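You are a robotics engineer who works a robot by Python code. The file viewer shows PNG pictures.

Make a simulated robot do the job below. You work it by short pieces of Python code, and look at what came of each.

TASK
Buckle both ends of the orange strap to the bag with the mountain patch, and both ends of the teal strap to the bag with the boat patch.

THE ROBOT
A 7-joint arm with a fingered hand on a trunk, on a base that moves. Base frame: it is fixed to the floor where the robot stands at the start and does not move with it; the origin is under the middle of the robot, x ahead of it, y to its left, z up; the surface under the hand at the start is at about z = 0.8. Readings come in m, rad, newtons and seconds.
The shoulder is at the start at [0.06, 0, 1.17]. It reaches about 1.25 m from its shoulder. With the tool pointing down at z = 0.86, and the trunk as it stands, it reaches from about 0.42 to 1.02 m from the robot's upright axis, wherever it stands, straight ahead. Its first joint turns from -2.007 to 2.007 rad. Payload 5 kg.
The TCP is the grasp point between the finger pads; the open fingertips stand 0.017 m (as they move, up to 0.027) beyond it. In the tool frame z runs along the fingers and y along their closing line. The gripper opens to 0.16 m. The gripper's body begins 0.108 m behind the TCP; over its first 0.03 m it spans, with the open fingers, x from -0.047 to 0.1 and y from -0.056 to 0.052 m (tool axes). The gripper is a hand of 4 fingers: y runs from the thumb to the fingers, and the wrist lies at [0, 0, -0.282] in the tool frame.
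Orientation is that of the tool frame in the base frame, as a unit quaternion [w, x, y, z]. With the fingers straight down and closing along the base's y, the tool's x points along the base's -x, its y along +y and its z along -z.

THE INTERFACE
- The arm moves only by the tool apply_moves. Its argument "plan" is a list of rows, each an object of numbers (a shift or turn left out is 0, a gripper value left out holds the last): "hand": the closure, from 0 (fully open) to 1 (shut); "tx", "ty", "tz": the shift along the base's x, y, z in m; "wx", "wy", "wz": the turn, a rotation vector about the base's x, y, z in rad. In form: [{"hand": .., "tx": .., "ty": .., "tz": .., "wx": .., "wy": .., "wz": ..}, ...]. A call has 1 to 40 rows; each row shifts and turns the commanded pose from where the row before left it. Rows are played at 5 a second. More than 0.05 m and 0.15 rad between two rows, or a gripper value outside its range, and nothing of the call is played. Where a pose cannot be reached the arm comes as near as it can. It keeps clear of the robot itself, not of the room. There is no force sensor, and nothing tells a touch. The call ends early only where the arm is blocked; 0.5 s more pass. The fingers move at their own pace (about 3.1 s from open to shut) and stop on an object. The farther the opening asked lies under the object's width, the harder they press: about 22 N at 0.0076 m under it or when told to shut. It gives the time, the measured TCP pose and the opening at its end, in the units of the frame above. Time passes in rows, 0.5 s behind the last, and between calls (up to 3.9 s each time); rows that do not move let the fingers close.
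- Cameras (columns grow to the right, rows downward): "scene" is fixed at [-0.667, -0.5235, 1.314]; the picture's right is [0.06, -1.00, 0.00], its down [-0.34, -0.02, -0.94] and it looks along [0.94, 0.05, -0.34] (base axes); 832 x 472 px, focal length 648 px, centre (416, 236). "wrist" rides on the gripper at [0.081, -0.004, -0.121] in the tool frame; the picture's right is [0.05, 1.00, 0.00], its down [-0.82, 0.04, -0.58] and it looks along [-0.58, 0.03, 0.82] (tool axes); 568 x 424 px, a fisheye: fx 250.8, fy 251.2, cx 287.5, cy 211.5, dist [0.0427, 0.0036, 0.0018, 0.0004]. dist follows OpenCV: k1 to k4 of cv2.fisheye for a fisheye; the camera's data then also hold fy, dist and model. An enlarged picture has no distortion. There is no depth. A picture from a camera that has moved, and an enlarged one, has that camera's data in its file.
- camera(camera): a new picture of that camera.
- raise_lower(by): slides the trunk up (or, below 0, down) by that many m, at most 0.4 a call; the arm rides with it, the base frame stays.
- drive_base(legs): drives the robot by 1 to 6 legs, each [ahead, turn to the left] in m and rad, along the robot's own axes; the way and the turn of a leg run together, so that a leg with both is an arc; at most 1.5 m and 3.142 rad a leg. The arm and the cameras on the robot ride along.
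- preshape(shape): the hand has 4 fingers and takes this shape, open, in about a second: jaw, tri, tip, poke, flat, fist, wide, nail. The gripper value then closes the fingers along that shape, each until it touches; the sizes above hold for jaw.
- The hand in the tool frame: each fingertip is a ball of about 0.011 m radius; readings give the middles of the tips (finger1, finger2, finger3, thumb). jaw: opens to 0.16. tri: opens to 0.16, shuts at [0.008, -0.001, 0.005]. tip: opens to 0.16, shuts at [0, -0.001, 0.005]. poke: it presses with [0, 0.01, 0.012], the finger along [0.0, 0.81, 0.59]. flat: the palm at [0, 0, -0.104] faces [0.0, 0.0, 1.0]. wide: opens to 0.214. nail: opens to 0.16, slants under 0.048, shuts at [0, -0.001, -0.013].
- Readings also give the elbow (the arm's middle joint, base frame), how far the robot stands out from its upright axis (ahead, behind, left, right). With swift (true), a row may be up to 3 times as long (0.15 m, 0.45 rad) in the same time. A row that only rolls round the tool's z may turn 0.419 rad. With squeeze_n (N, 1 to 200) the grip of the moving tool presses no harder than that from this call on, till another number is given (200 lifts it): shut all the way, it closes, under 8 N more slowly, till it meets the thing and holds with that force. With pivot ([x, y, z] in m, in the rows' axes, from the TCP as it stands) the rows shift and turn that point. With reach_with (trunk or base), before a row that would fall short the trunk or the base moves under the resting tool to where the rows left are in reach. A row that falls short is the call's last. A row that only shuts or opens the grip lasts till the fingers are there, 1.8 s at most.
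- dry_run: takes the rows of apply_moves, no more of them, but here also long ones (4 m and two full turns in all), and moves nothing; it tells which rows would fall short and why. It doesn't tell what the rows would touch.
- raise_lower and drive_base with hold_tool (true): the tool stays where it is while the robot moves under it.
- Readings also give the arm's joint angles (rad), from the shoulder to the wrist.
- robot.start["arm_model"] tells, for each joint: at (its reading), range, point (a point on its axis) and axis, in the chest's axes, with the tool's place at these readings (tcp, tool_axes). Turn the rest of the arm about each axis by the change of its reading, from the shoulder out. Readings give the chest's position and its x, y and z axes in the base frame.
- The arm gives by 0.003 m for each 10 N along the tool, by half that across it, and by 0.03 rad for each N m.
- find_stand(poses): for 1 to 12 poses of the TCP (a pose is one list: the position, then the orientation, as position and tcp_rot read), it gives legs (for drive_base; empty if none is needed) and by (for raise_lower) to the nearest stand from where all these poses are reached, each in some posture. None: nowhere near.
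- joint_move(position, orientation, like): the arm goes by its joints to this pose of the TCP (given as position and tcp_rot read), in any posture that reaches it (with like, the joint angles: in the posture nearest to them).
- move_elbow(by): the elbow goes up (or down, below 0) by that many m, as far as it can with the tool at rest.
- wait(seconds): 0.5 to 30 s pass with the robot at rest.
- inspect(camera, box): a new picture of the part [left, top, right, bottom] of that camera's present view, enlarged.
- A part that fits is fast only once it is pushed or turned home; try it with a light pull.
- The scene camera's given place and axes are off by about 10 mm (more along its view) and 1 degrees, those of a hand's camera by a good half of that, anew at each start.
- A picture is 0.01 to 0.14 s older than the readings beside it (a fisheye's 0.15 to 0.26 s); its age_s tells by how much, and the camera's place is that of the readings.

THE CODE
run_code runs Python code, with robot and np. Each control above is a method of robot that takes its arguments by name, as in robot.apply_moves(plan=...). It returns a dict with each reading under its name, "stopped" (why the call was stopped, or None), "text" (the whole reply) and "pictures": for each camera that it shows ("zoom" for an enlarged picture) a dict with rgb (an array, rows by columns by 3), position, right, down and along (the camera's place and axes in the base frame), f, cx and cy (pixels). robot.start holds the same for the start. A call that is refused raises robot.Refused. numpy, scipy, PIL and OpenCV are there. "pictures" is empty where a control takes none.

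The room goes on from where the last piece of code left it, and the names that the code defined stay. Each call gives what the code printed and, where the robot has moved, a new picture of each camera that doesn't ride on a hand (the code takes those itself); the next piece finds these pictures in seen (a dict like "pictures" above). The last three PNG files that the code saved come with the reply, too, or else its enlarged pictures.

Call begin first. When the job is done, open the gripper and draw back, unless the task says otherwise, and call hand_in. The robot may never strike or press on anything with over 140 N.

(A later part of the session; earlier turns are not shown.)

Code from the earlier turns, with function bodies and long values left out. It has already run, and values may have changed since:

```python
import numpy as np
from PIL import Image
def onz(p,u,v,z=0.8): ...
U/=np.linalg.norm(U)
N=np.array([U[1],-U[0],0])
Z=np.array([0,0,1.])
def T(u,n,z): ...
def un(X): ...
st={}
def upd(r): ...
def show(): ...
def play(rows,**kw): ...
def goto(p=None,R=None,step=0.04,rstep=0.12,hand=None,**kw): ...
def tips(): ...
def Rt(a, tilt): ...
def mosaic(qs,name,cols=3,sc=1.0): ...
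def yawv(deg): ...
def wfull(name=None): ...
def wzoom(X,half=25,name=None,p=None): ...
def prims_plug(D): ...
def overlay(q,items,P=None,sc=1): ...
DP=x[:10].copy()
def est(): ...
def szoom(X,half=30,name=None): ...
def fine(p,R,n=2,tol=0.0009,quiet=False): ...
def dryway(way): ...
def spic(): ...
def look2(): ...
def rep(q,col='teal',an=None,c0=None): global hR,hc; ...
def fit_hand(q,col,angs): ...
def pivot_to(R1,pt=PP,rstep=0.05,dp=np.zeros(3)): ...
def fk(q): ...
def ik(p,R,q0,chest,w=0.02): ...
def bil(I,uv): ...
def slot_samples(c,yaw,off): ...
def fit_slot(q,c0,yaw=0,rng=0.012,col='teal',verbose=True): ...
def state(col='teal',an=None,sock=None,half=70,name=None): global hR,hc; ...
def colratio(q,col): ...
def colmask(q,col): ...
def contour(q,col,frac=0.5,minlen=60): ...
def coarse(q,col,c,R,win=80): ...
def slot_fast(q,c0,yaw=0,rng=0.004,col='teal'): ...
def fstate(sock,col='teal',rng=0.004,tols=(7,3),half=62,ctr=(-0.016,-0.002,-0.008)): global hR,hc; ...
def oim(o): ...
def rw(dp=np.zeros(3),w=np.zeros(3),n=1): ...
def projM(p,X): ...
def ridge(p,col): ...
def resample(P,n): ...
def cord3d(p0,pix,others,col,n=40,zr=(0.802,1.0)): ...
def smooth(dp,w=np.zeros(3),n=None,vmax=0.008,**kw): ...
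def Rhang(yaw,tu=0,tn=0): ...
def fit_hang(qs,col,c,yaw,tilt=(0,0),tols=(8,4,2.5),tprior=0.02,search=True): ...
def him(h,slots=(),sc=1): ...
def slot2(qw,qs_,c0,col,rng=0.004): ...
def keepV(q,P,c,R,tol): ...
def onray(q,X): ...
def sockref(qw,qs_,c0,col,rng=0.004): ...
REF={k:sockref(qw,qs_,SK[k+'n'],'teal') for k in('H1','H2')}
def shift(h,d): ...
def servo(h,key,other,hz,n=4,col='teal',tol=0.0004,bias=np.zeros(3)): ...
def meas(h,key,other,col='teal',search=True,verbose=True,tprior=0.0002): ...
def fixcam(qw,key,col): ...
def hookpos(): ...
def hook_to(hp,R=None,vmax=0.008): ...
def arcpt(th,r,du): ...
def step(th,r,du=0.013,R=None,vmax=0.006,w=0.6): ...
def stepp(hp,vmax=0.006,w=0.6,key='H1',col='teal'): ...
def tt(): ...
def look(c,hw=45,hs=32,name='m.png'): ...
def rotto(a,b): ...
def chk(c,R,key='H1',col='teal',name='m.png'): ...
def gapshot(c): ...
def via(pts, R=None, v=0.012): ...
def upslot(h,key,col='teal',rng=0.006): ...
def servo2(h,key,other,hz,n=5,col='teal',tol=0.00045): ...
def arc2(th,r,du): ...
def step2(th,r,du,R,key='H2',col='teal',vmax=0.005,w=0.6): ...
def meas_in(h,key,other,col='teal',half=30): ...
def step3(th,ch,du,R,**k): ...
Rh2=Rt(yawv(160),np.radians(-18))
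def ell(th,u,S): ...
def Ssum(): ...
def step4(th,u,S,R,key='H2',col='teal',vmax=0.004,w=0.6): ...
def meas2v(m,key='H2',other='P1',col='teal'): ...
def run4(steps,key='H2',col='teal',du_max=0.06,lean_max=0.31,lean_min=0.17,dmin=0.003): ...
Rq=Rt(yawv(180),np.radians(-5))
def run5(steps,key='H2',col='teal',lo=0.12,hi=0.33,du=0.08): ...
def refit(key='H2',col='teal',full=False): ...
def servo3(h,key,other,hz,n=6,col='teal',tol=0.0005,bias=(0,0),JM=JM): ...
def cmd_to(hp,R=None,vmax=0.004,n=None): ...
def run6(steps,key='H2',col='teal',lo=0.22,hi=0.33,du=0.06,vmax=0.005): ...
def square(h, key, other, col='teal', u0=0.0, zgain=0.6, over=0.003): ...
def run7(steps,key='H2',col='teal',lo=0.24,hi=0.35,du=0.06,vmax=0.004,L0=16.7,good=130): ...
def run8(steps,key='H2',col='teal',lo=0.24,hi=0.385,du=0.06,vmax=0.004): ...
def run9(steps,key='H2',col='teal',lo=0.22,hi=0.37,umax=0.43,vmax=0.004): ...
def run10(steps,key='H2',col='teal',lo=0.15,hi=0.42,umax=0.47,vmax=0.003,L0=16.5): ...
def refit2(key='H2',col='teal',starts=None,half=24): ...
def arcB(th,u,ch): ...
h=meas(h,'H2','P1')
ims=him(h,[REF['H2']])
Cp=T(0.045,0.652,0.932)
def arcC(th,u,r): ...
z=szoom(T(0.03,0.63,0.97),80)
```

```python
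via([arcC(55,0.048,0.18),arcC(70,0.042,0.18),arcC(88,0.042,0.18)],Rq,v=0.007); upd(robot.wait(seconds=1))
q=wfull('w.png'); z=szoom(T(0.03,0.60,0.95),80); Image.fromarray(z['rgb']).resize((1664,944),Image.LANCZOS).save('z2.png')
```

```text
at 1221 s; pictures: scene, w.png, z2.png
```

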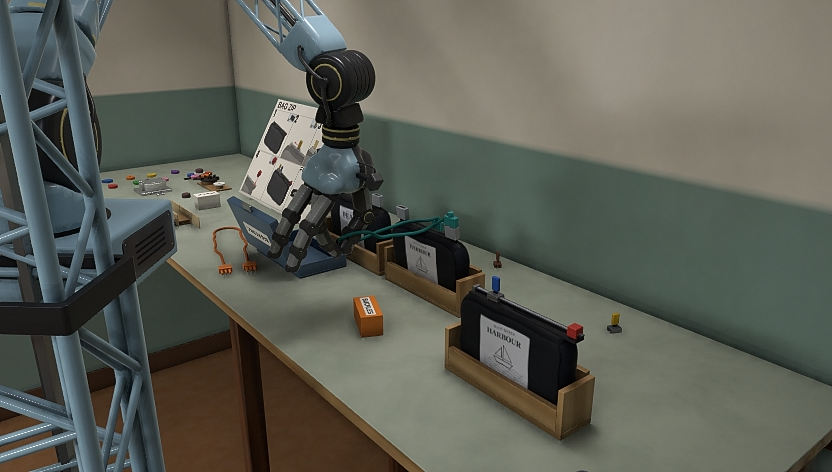

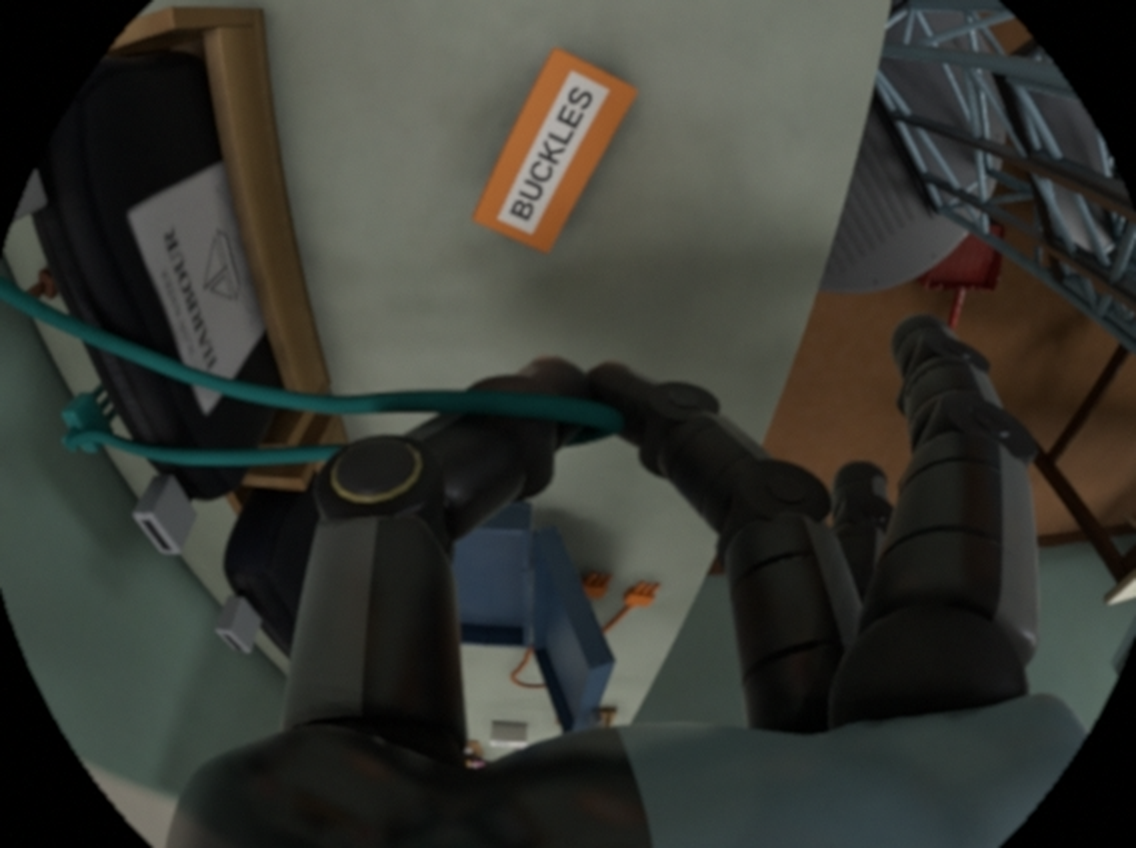

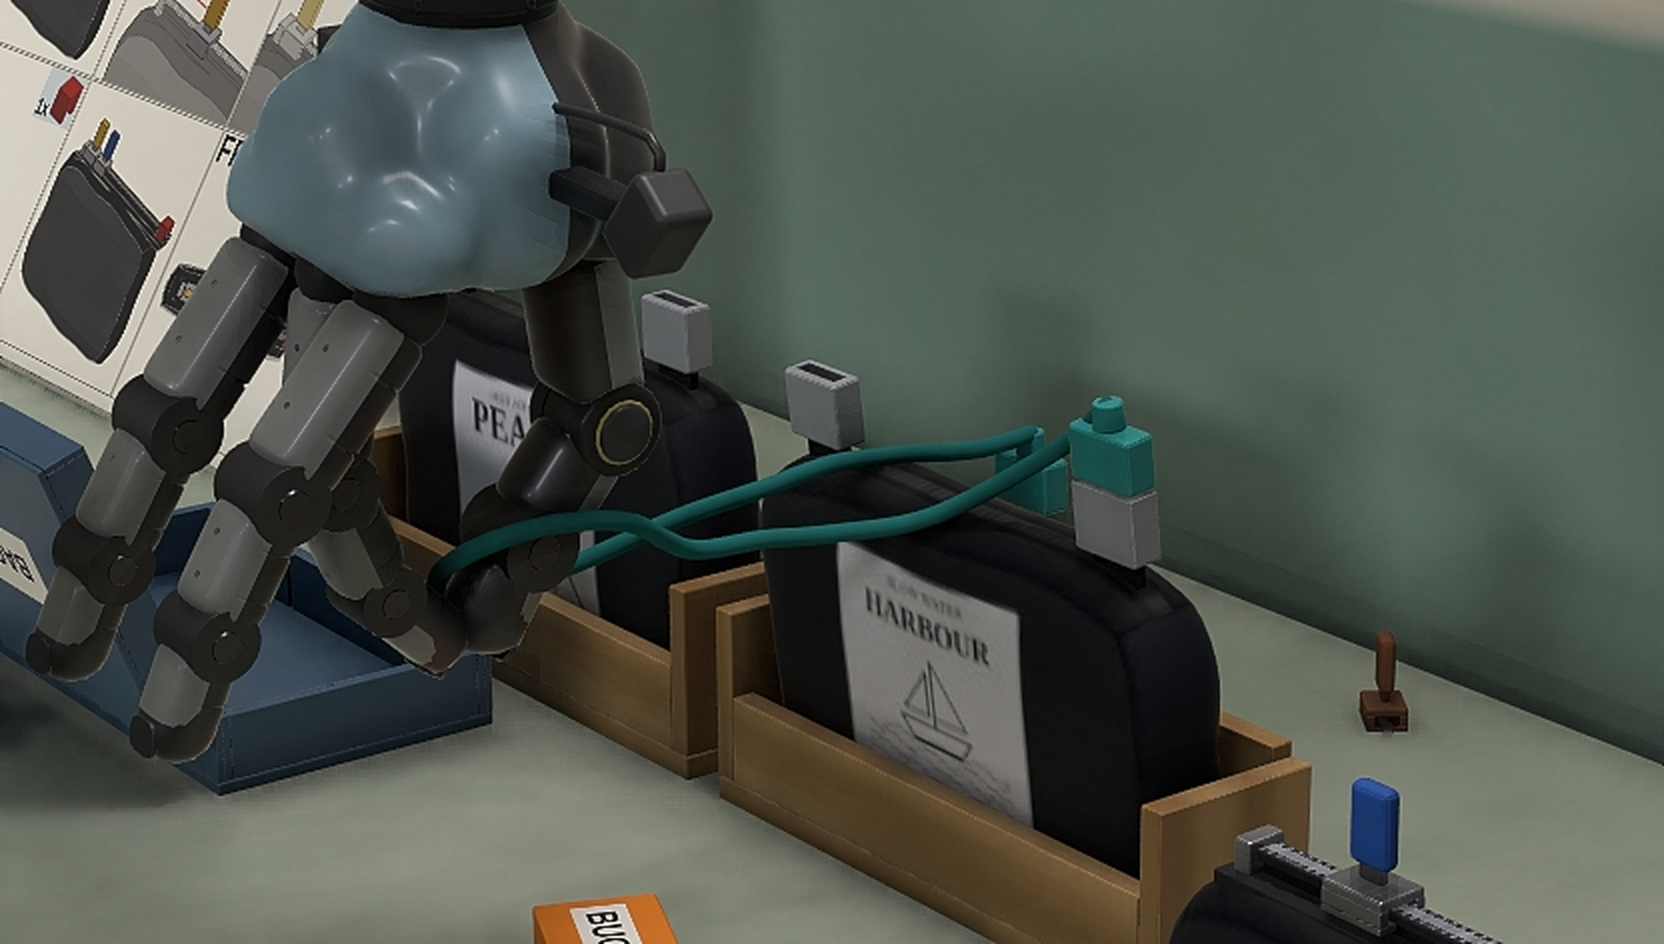

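```python
via([arcC(100,0.055,0.18),arcC(112,0.068,0.18),arcC(122.5,0.074,0.181)],Rq,v=0.006); upd(robot.wait(seconds=1))
print(un(hookpos()))
q=wfull('w.png'); z=szoom(T(0.03,0.60,0.91),75); Image.fromarray(z['rgb']).resize((1664,944),Image.LANCZOS).save('z2.png')
```

```text
[0.074  0.4985 0.8343]
at 1229 s; pictures: scene, w.png, z2.png
```

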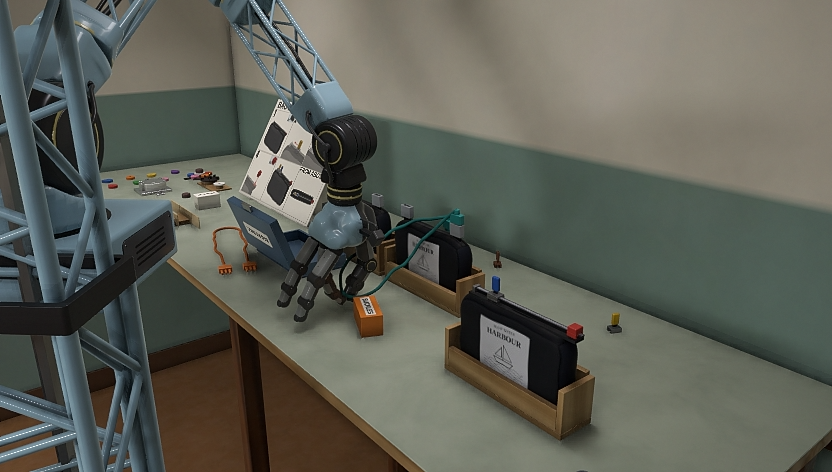

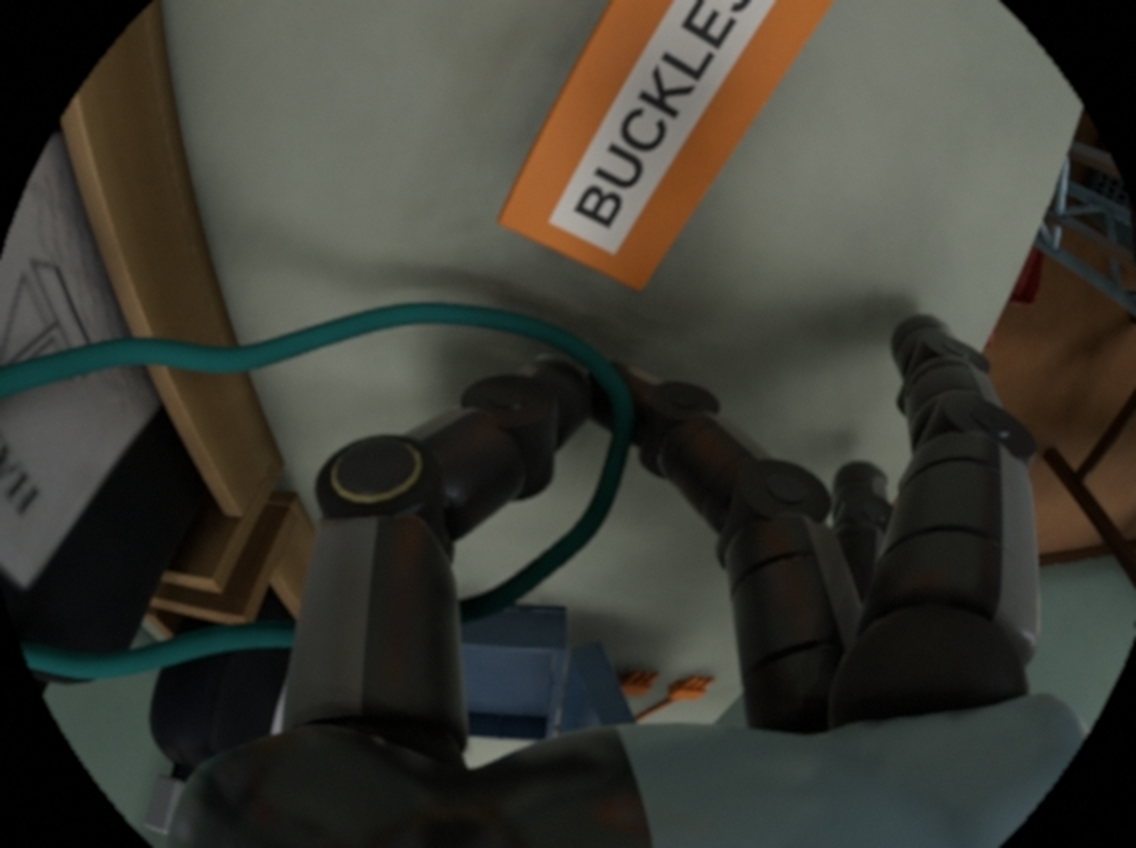

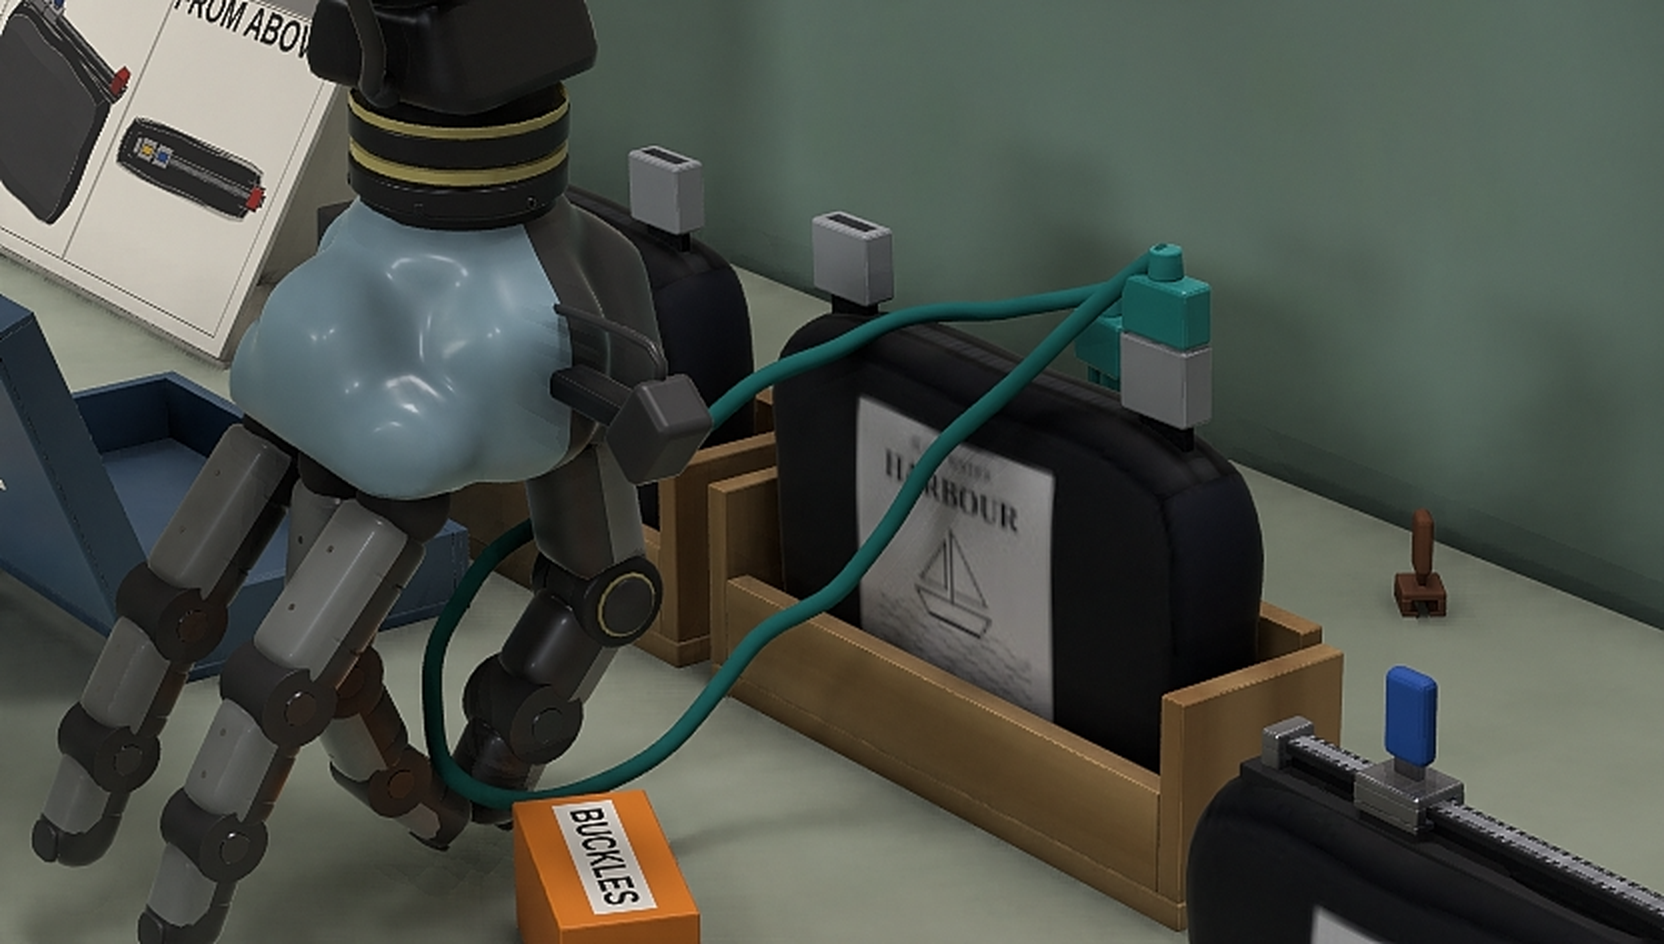

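```python
play([{'hand':h_} for h_ in np.linspace(0.98,0.76,12)]); upd(robot.wait(seconds=1))
q=wfull('w.png'); z=szoom(T(0.03,0.60,0.91),75); Image.fromarray(z['rgb']).resize((1664,944),Image.LANCZOS).save('z2.png')
```

```text
at 1234 s; pictures: scene, w.png, z2.png
```

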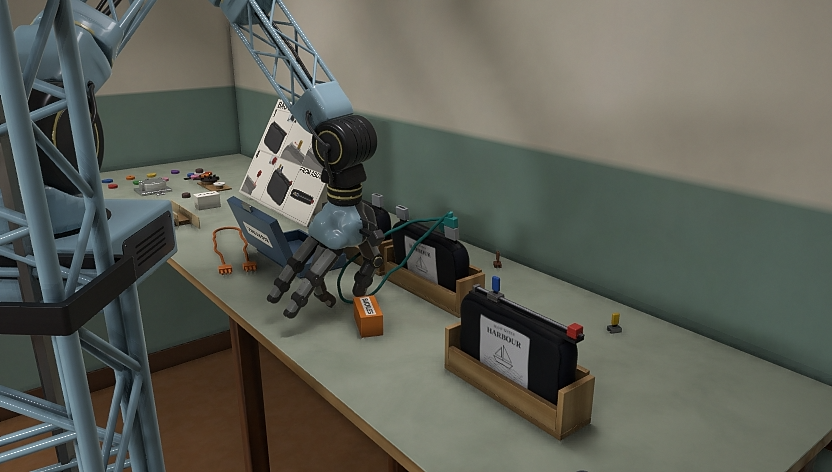

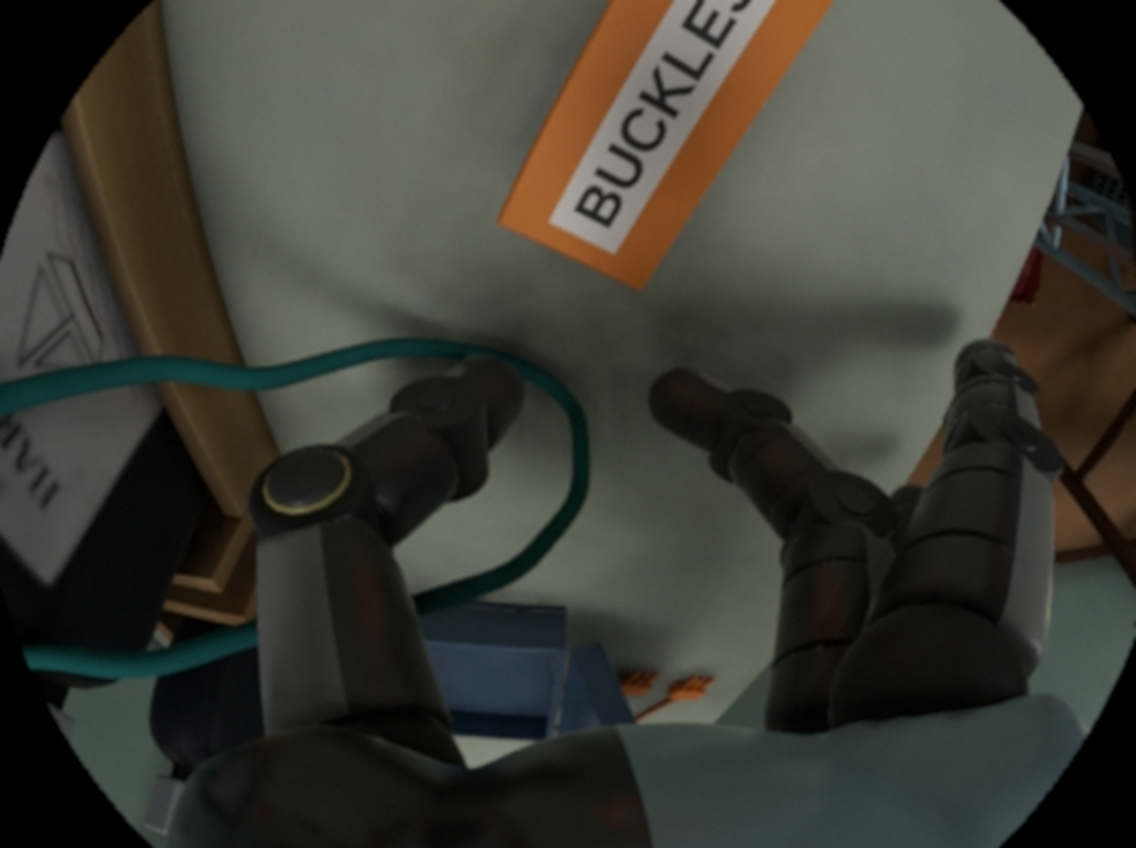

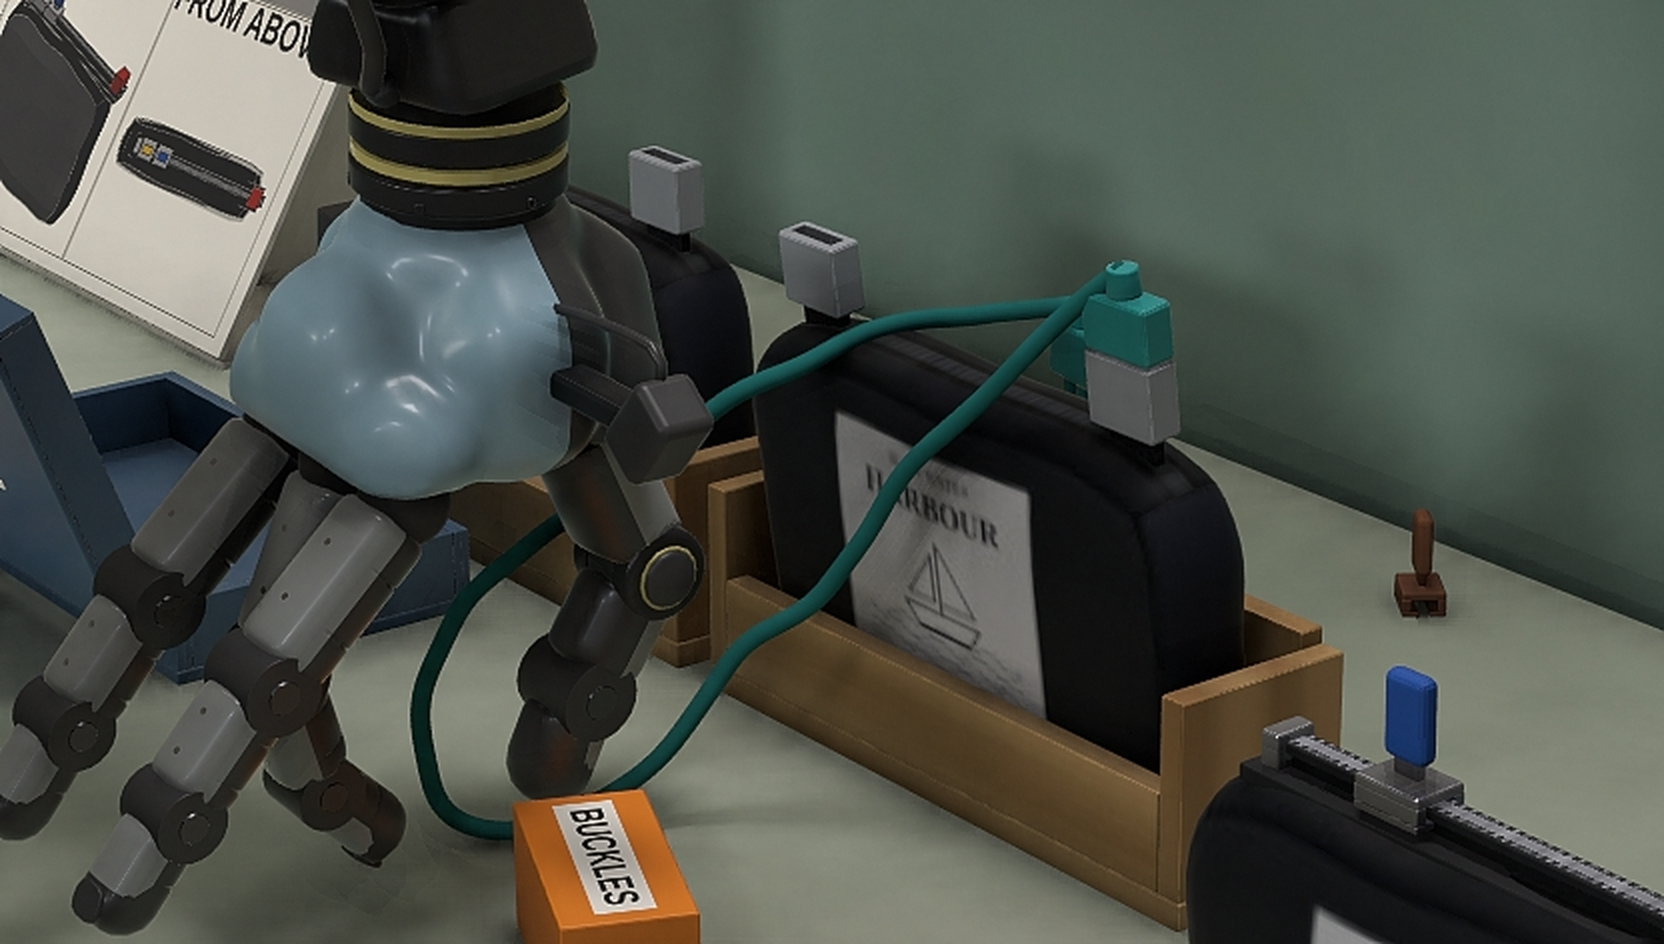

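```python
via([T(0.066,0.495,0.86),T(0.062,0.488,0.92),T(0.062,0.49,1.06)],Rq,v=0.014)
goto(T(0.045,0.66,1.08),Rt(yawv(90),0),step=0.03,hand=0.70)
goto(T(0.045,0.715,1.03),Rt(yawv(90),0),step=0.02); upd(robot.wait(seconds=0.6))
q=wfull('w.png'); qw=wzoom(T(0.045,0.715,0.93),45); z=szoom(T(0.03,0.68,0.95),40)
mosaic([np.clip(qw['rgb']*1.5,0,255).astype(np.uint8),z['rgb']],'m.png',2)
```

```text
at 1245 s; pictures: scene, w.png, m.png
```

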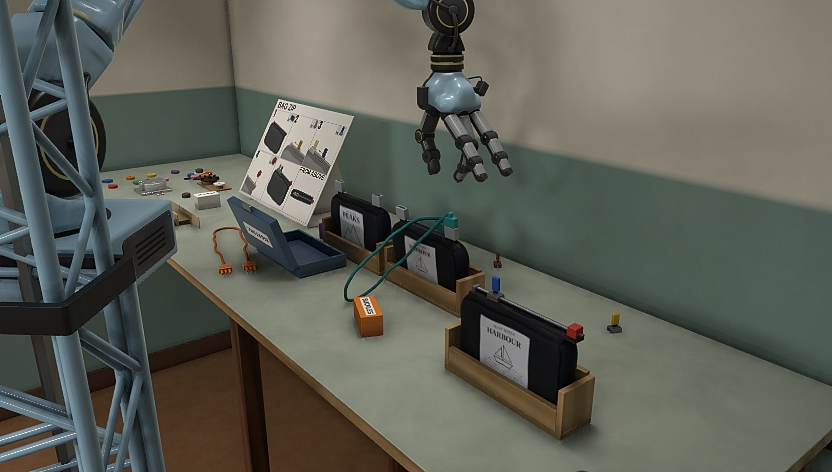

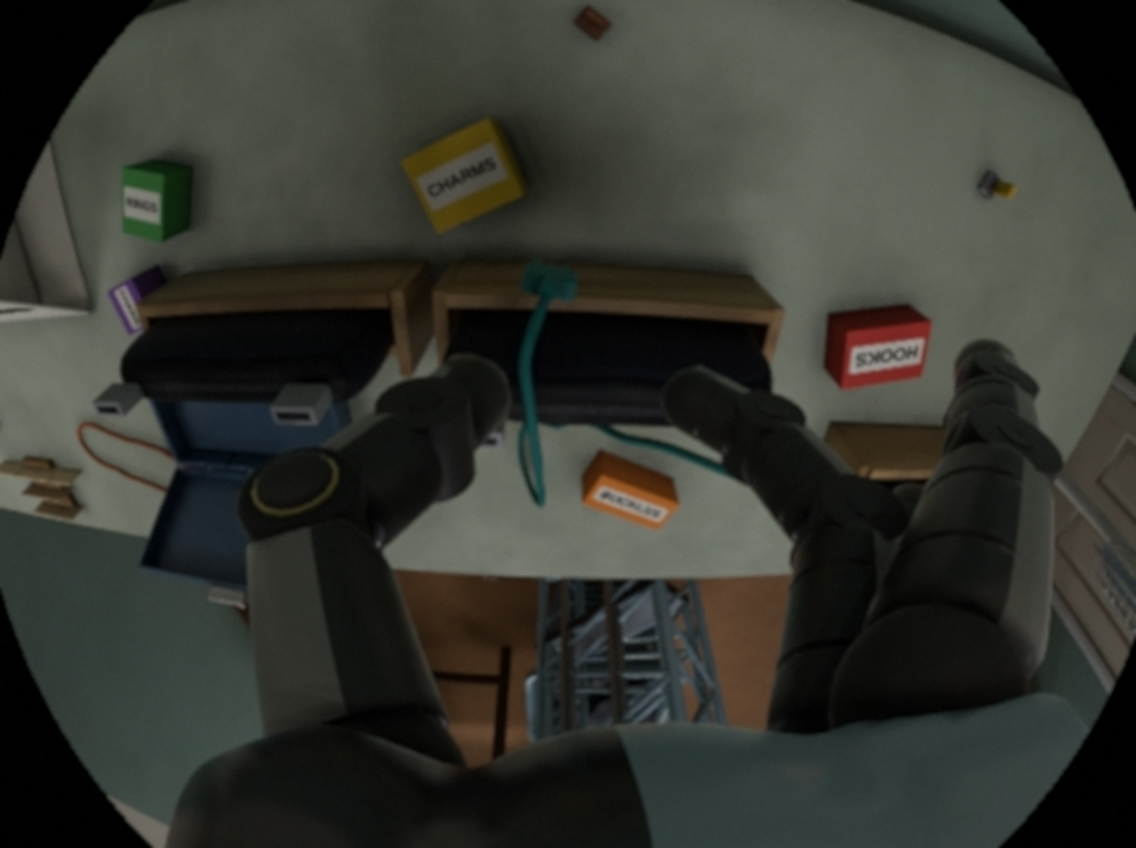

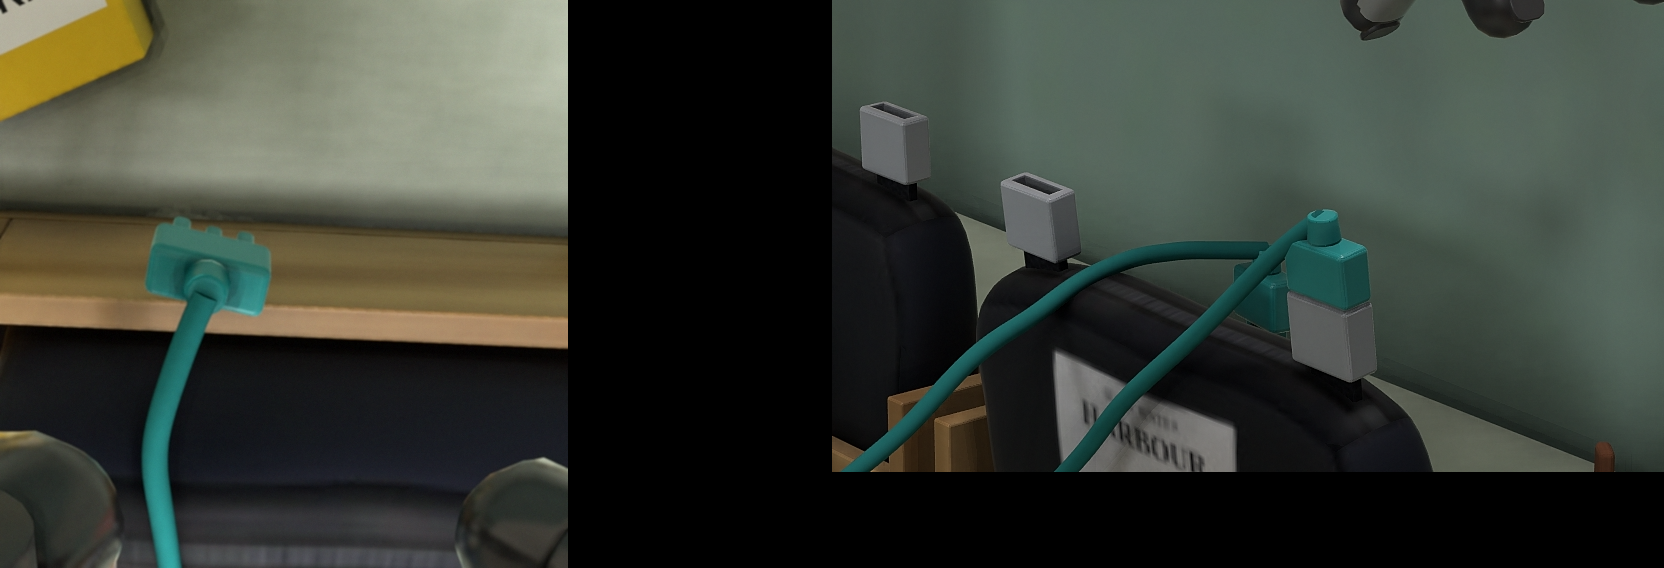

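```python
uvq=(210,268)
c0=onz(qw,*uvq,0.905); print(un(c0))
hh=fit_hang([qw,z],'teal',c0,3,tprior=0.0002,search=False,tols=(25,12,6,3))
print(un(hh['c']),hh['yaw'],hh['mad'])
Rg=Rt(yawv(90+hh['yaw']),np.radians(10))
goto(hh['c']-Rg[:,2]*0.055,Rg,step=0.015); upd(robot.wait(seconds=0.6))
qw2=wzoom(hh['c'],45); z2=szoom(hh['c']+Z*0.02,30)
h2=fit_hang([qw,qw2,z2],'teal',hh['c'],hh['yaw'],tprior=0.0002,search=False,tols=(15,8,4,2.5))
print(un(h2['c']),h2['yaw'],h2['mad'])
mosaic(him(h2),'m.png',2)
```

```text
[0.0612 0.7118 0.905 ]
[0.0614 0.7144 0.9143] 10.368813258396461 0.6671598938117511
[0.0614 0.7143 0.9139] 10.4010869968269 0.7449916966132362
at 1247 s; pictures: scene, m.png
```

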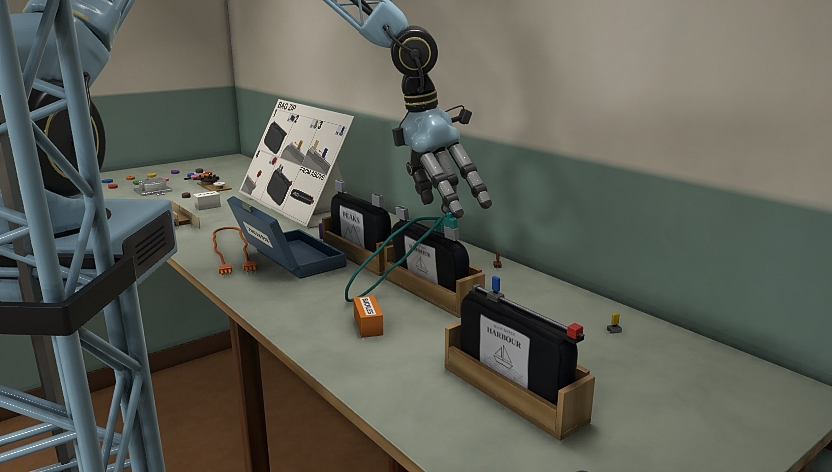

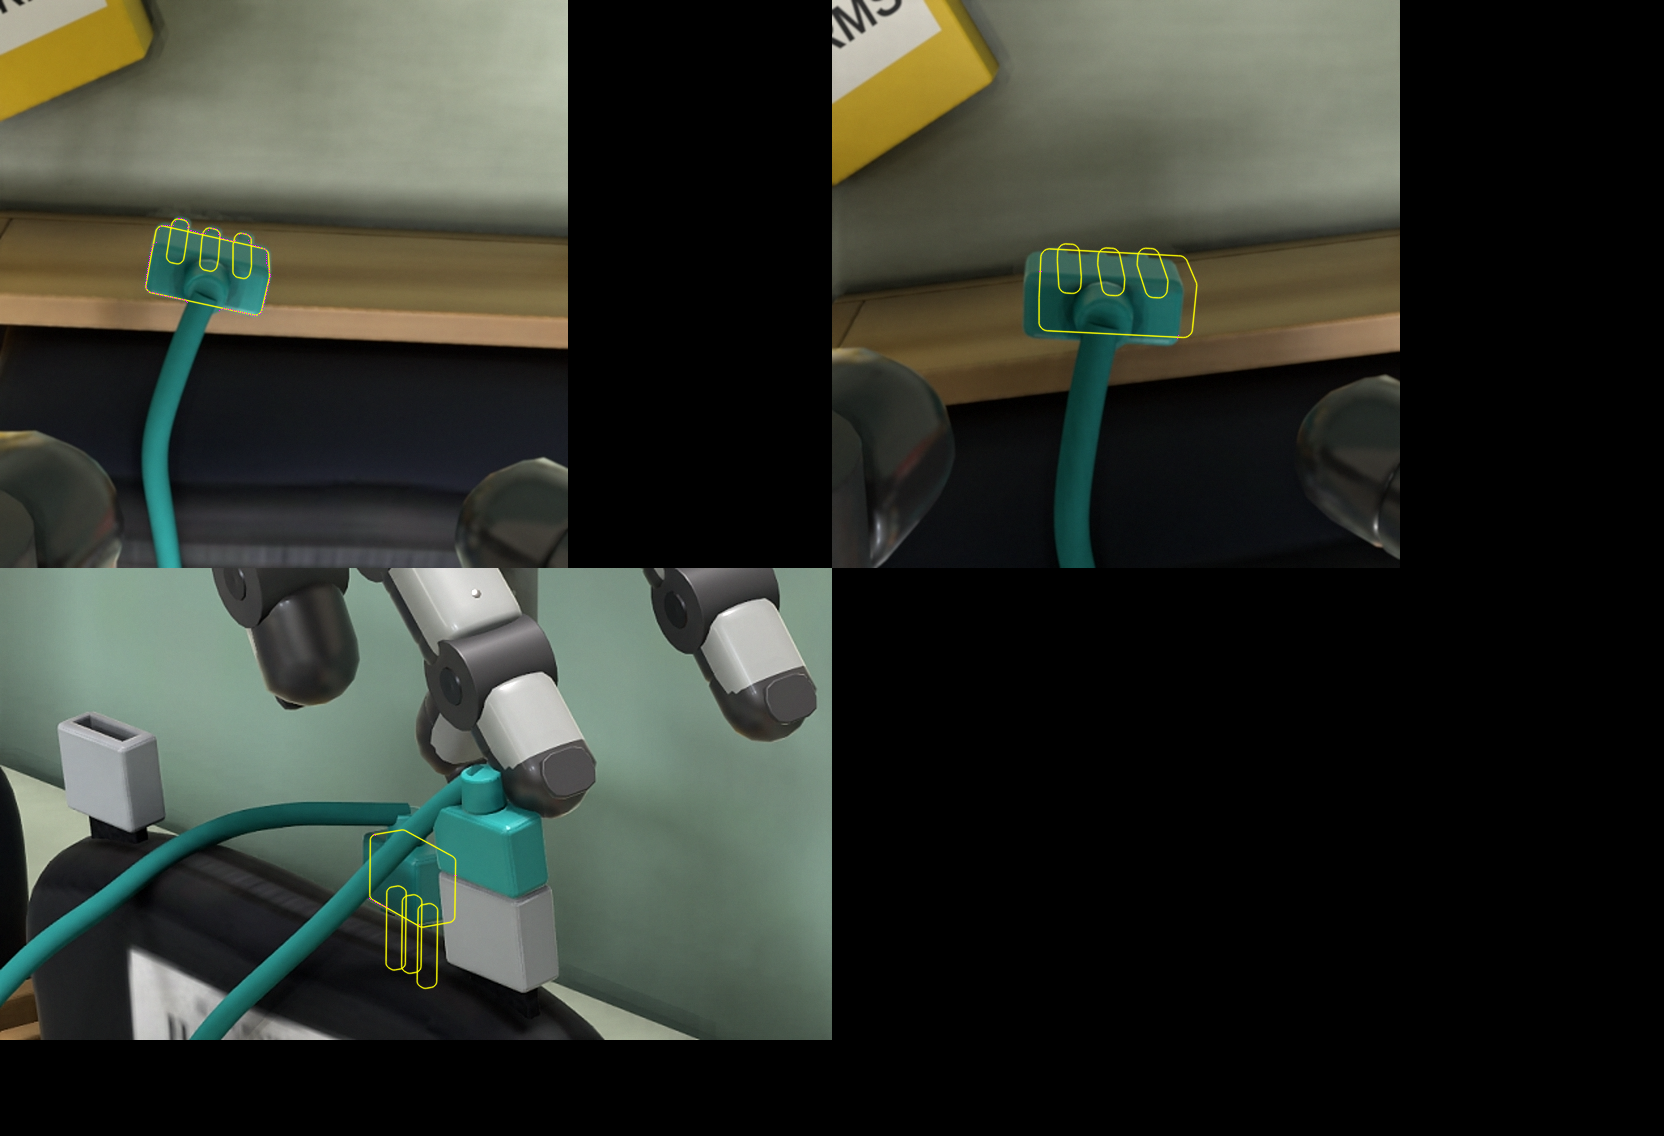

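```python
print([np.round(un(st['p']+st['R']@t),3) for t in tips()]); print(tips()); show()
zA=szoom(T(-0.05,0.645,0.975),20); z0=z
a=szoom(T(0.03,0.68,0.95),40)['rgb']
mosaic([z['rgb'],a,zA['rgb']],'m.png',2)
```

```text
[array([-0.064,  0.712,  0.992]), array([0.029, 0.699, 0.964]), array([-0.056,  0.652,  0.983]), array([0.099, 0.711, 0.965])]
[[ 0.0309  0.1245 -0.0149]
 [-0.0006  0.0341  0.0062]
 [-0.0296  0.1265 -0.016 ]
 [-0.0003 -0.0371  0.0043]]
t 1246.6 pos [ 0.5183 -0.4817  0.9695] un [0.0629 0.7048 0.9695] w 0.0465 q [0.131, 0.733, -0.881, 1.911, 0.82, 0.705, 1.115] elb [0.4041, -0.0803, 1.5242]
at 1247 s; pictures: m.png
```

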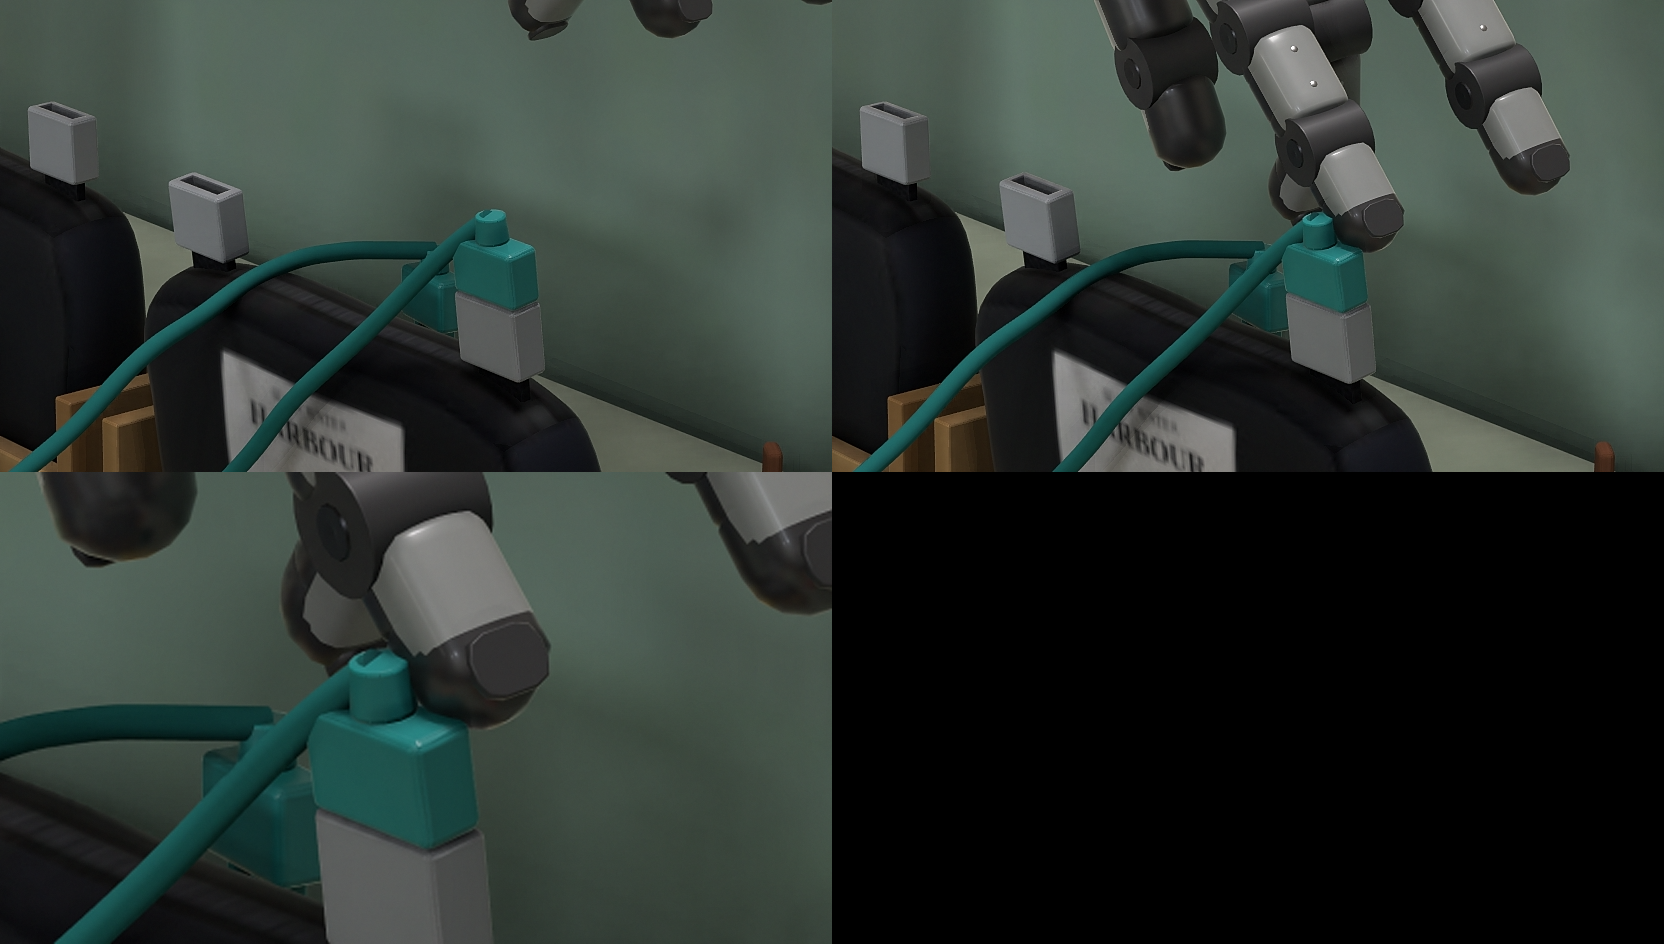

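```python
smooth(Z*0.025+N*0.004,vmax=0.006)
Rg=Rt(yawv(90),0)
goto(h2['c']+Z*0.07,Rg,step=0.01); upd(robot.wait(seconds=0.6))
qw=wzoom(h2['c'],45)
h2=fit_hang([qw],'teal',h2['c'],h2['yaw'],tprior=0.0002,search=False,tols=(20,8,4,2.5)); print(un(h2['c']),h2['yaw'],h2['mad'])
cB=T(un(h2['c'])[0],0.7143,0.9139)
smooth(cB+Z*0.035-st['p'],vmax=0.005); upd(robot.wait(seconds=0.6))
print([np.round(un(st['p']+st['R']@t),3) for t in tips()])
qw2=wzoom(cB,45); z2=szoom(cB+Z*0.02,30)
h3=fit_hang([qw2],'teal',cB,h2['yaw'],tprior=0.0002,search=False,tols=(20,8,4,2.5)); print(un(h3['c']),h3['yaw'],h3['mad'])
h4=fit_hang([qw,qw2],'teal',cB,h2['yaw'],tprior=0.0002,search=False,tols=(20,8,4,2.5)); print(un(h4['c']),h4['yaw'],h4['mad'])
mosaic(him(h3)+[overlay(z2,[(prims_plug(DP),h3['c'],h3['R'])])],'m.png',2)
```

```text
[0.064  0.715  0.9146] 10.381918217980004 0.623323112144341
[array([-0.06 ,  0.745,  0.966]), array([0.03 , 0.713, 0.945]), array([-0.058,  0.684,  0.963]), array([0.101, 0.713, 0.947])]
[0.0652 0.7158 0.9182] 11.499713185434267 0.4620528445047949
[0.0638 0.7119 0.9098] 10.532894935101064 0.705103017200778
at 1253 s; pictures: scene, m.png
```

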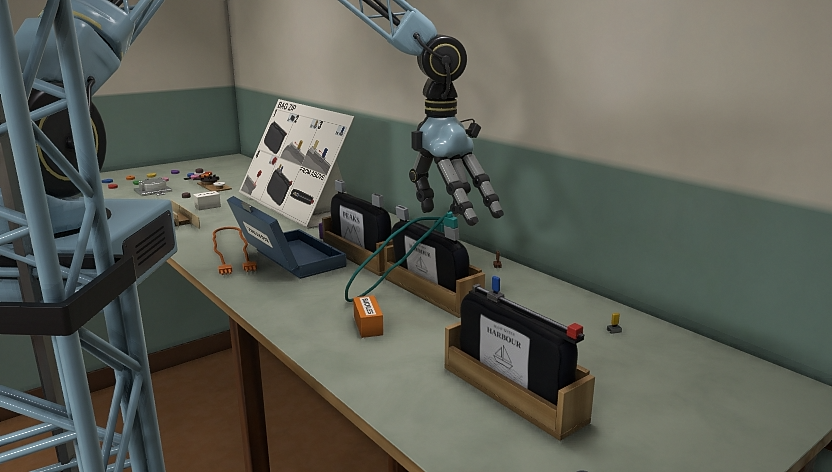

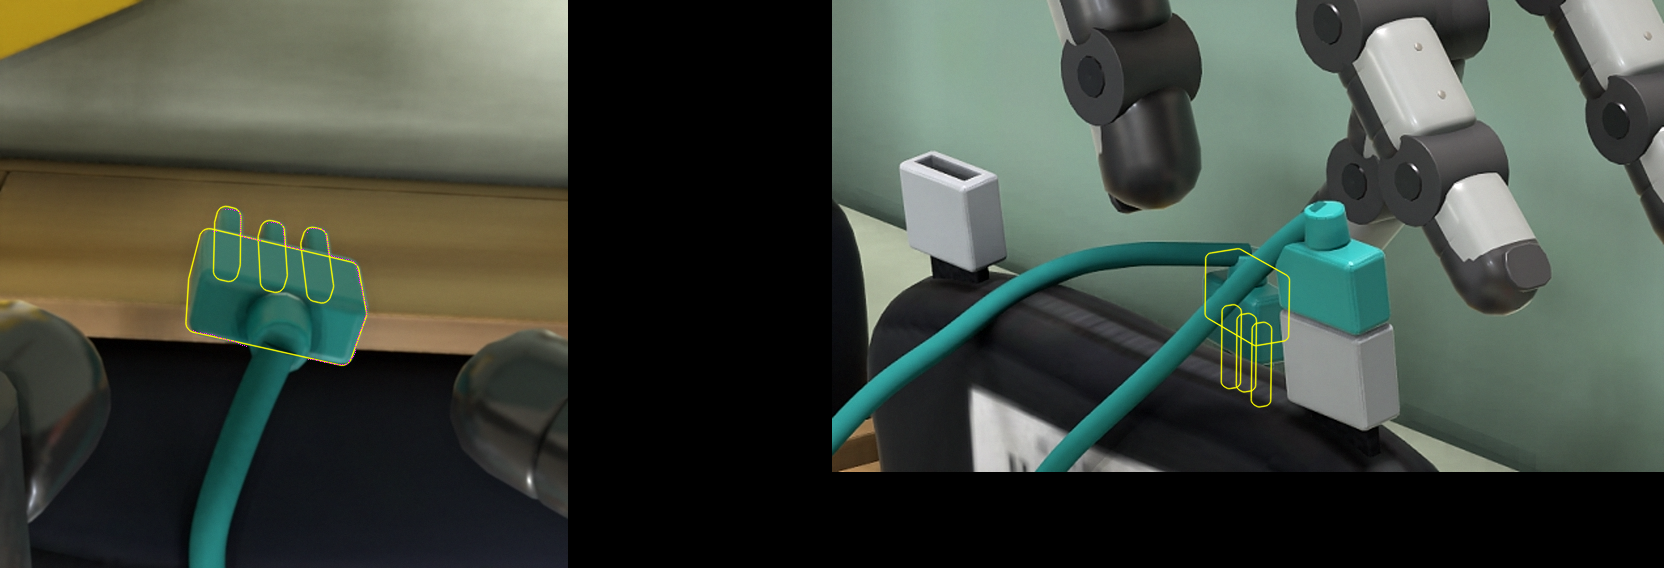

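```python
cB=T(0.0648,0.7135,0.9135)
pg=cB+Z*0.0070
smooth(pg-st['p'],vmax=0.004); fine(pg,Rg)
print([np.round(un(st['p']+st['R']@t),3) for t in tips()])
qw,z=look(cB)
h3=fit_hang([qw],'teal',cB,10,tprior=0.0002,search=False,tols=(20,8,4,2.5)); pe,Re=est(); print(un(h3['c']),h3['yaw'],h3['mad'],Re.T@(h3['c']-pe))
```

```text
fine: left [ 1.2633 -0.7449  0.4971] [0.0373 0.0639 0.3865]
[array([-0.062,  0.745,  0.936]), array([0.029, 0.714, 0.915]), array([-0.059,  0.684,  0.933]), array([0.1  , 0.715, 0.917])]
[0.064  0.7165 0.9165] 10.34387525464442 0.4958014416696024 [ 0.0023 -0.0004  0.0035]
at 1258 s; pictures: scene, m.png
```

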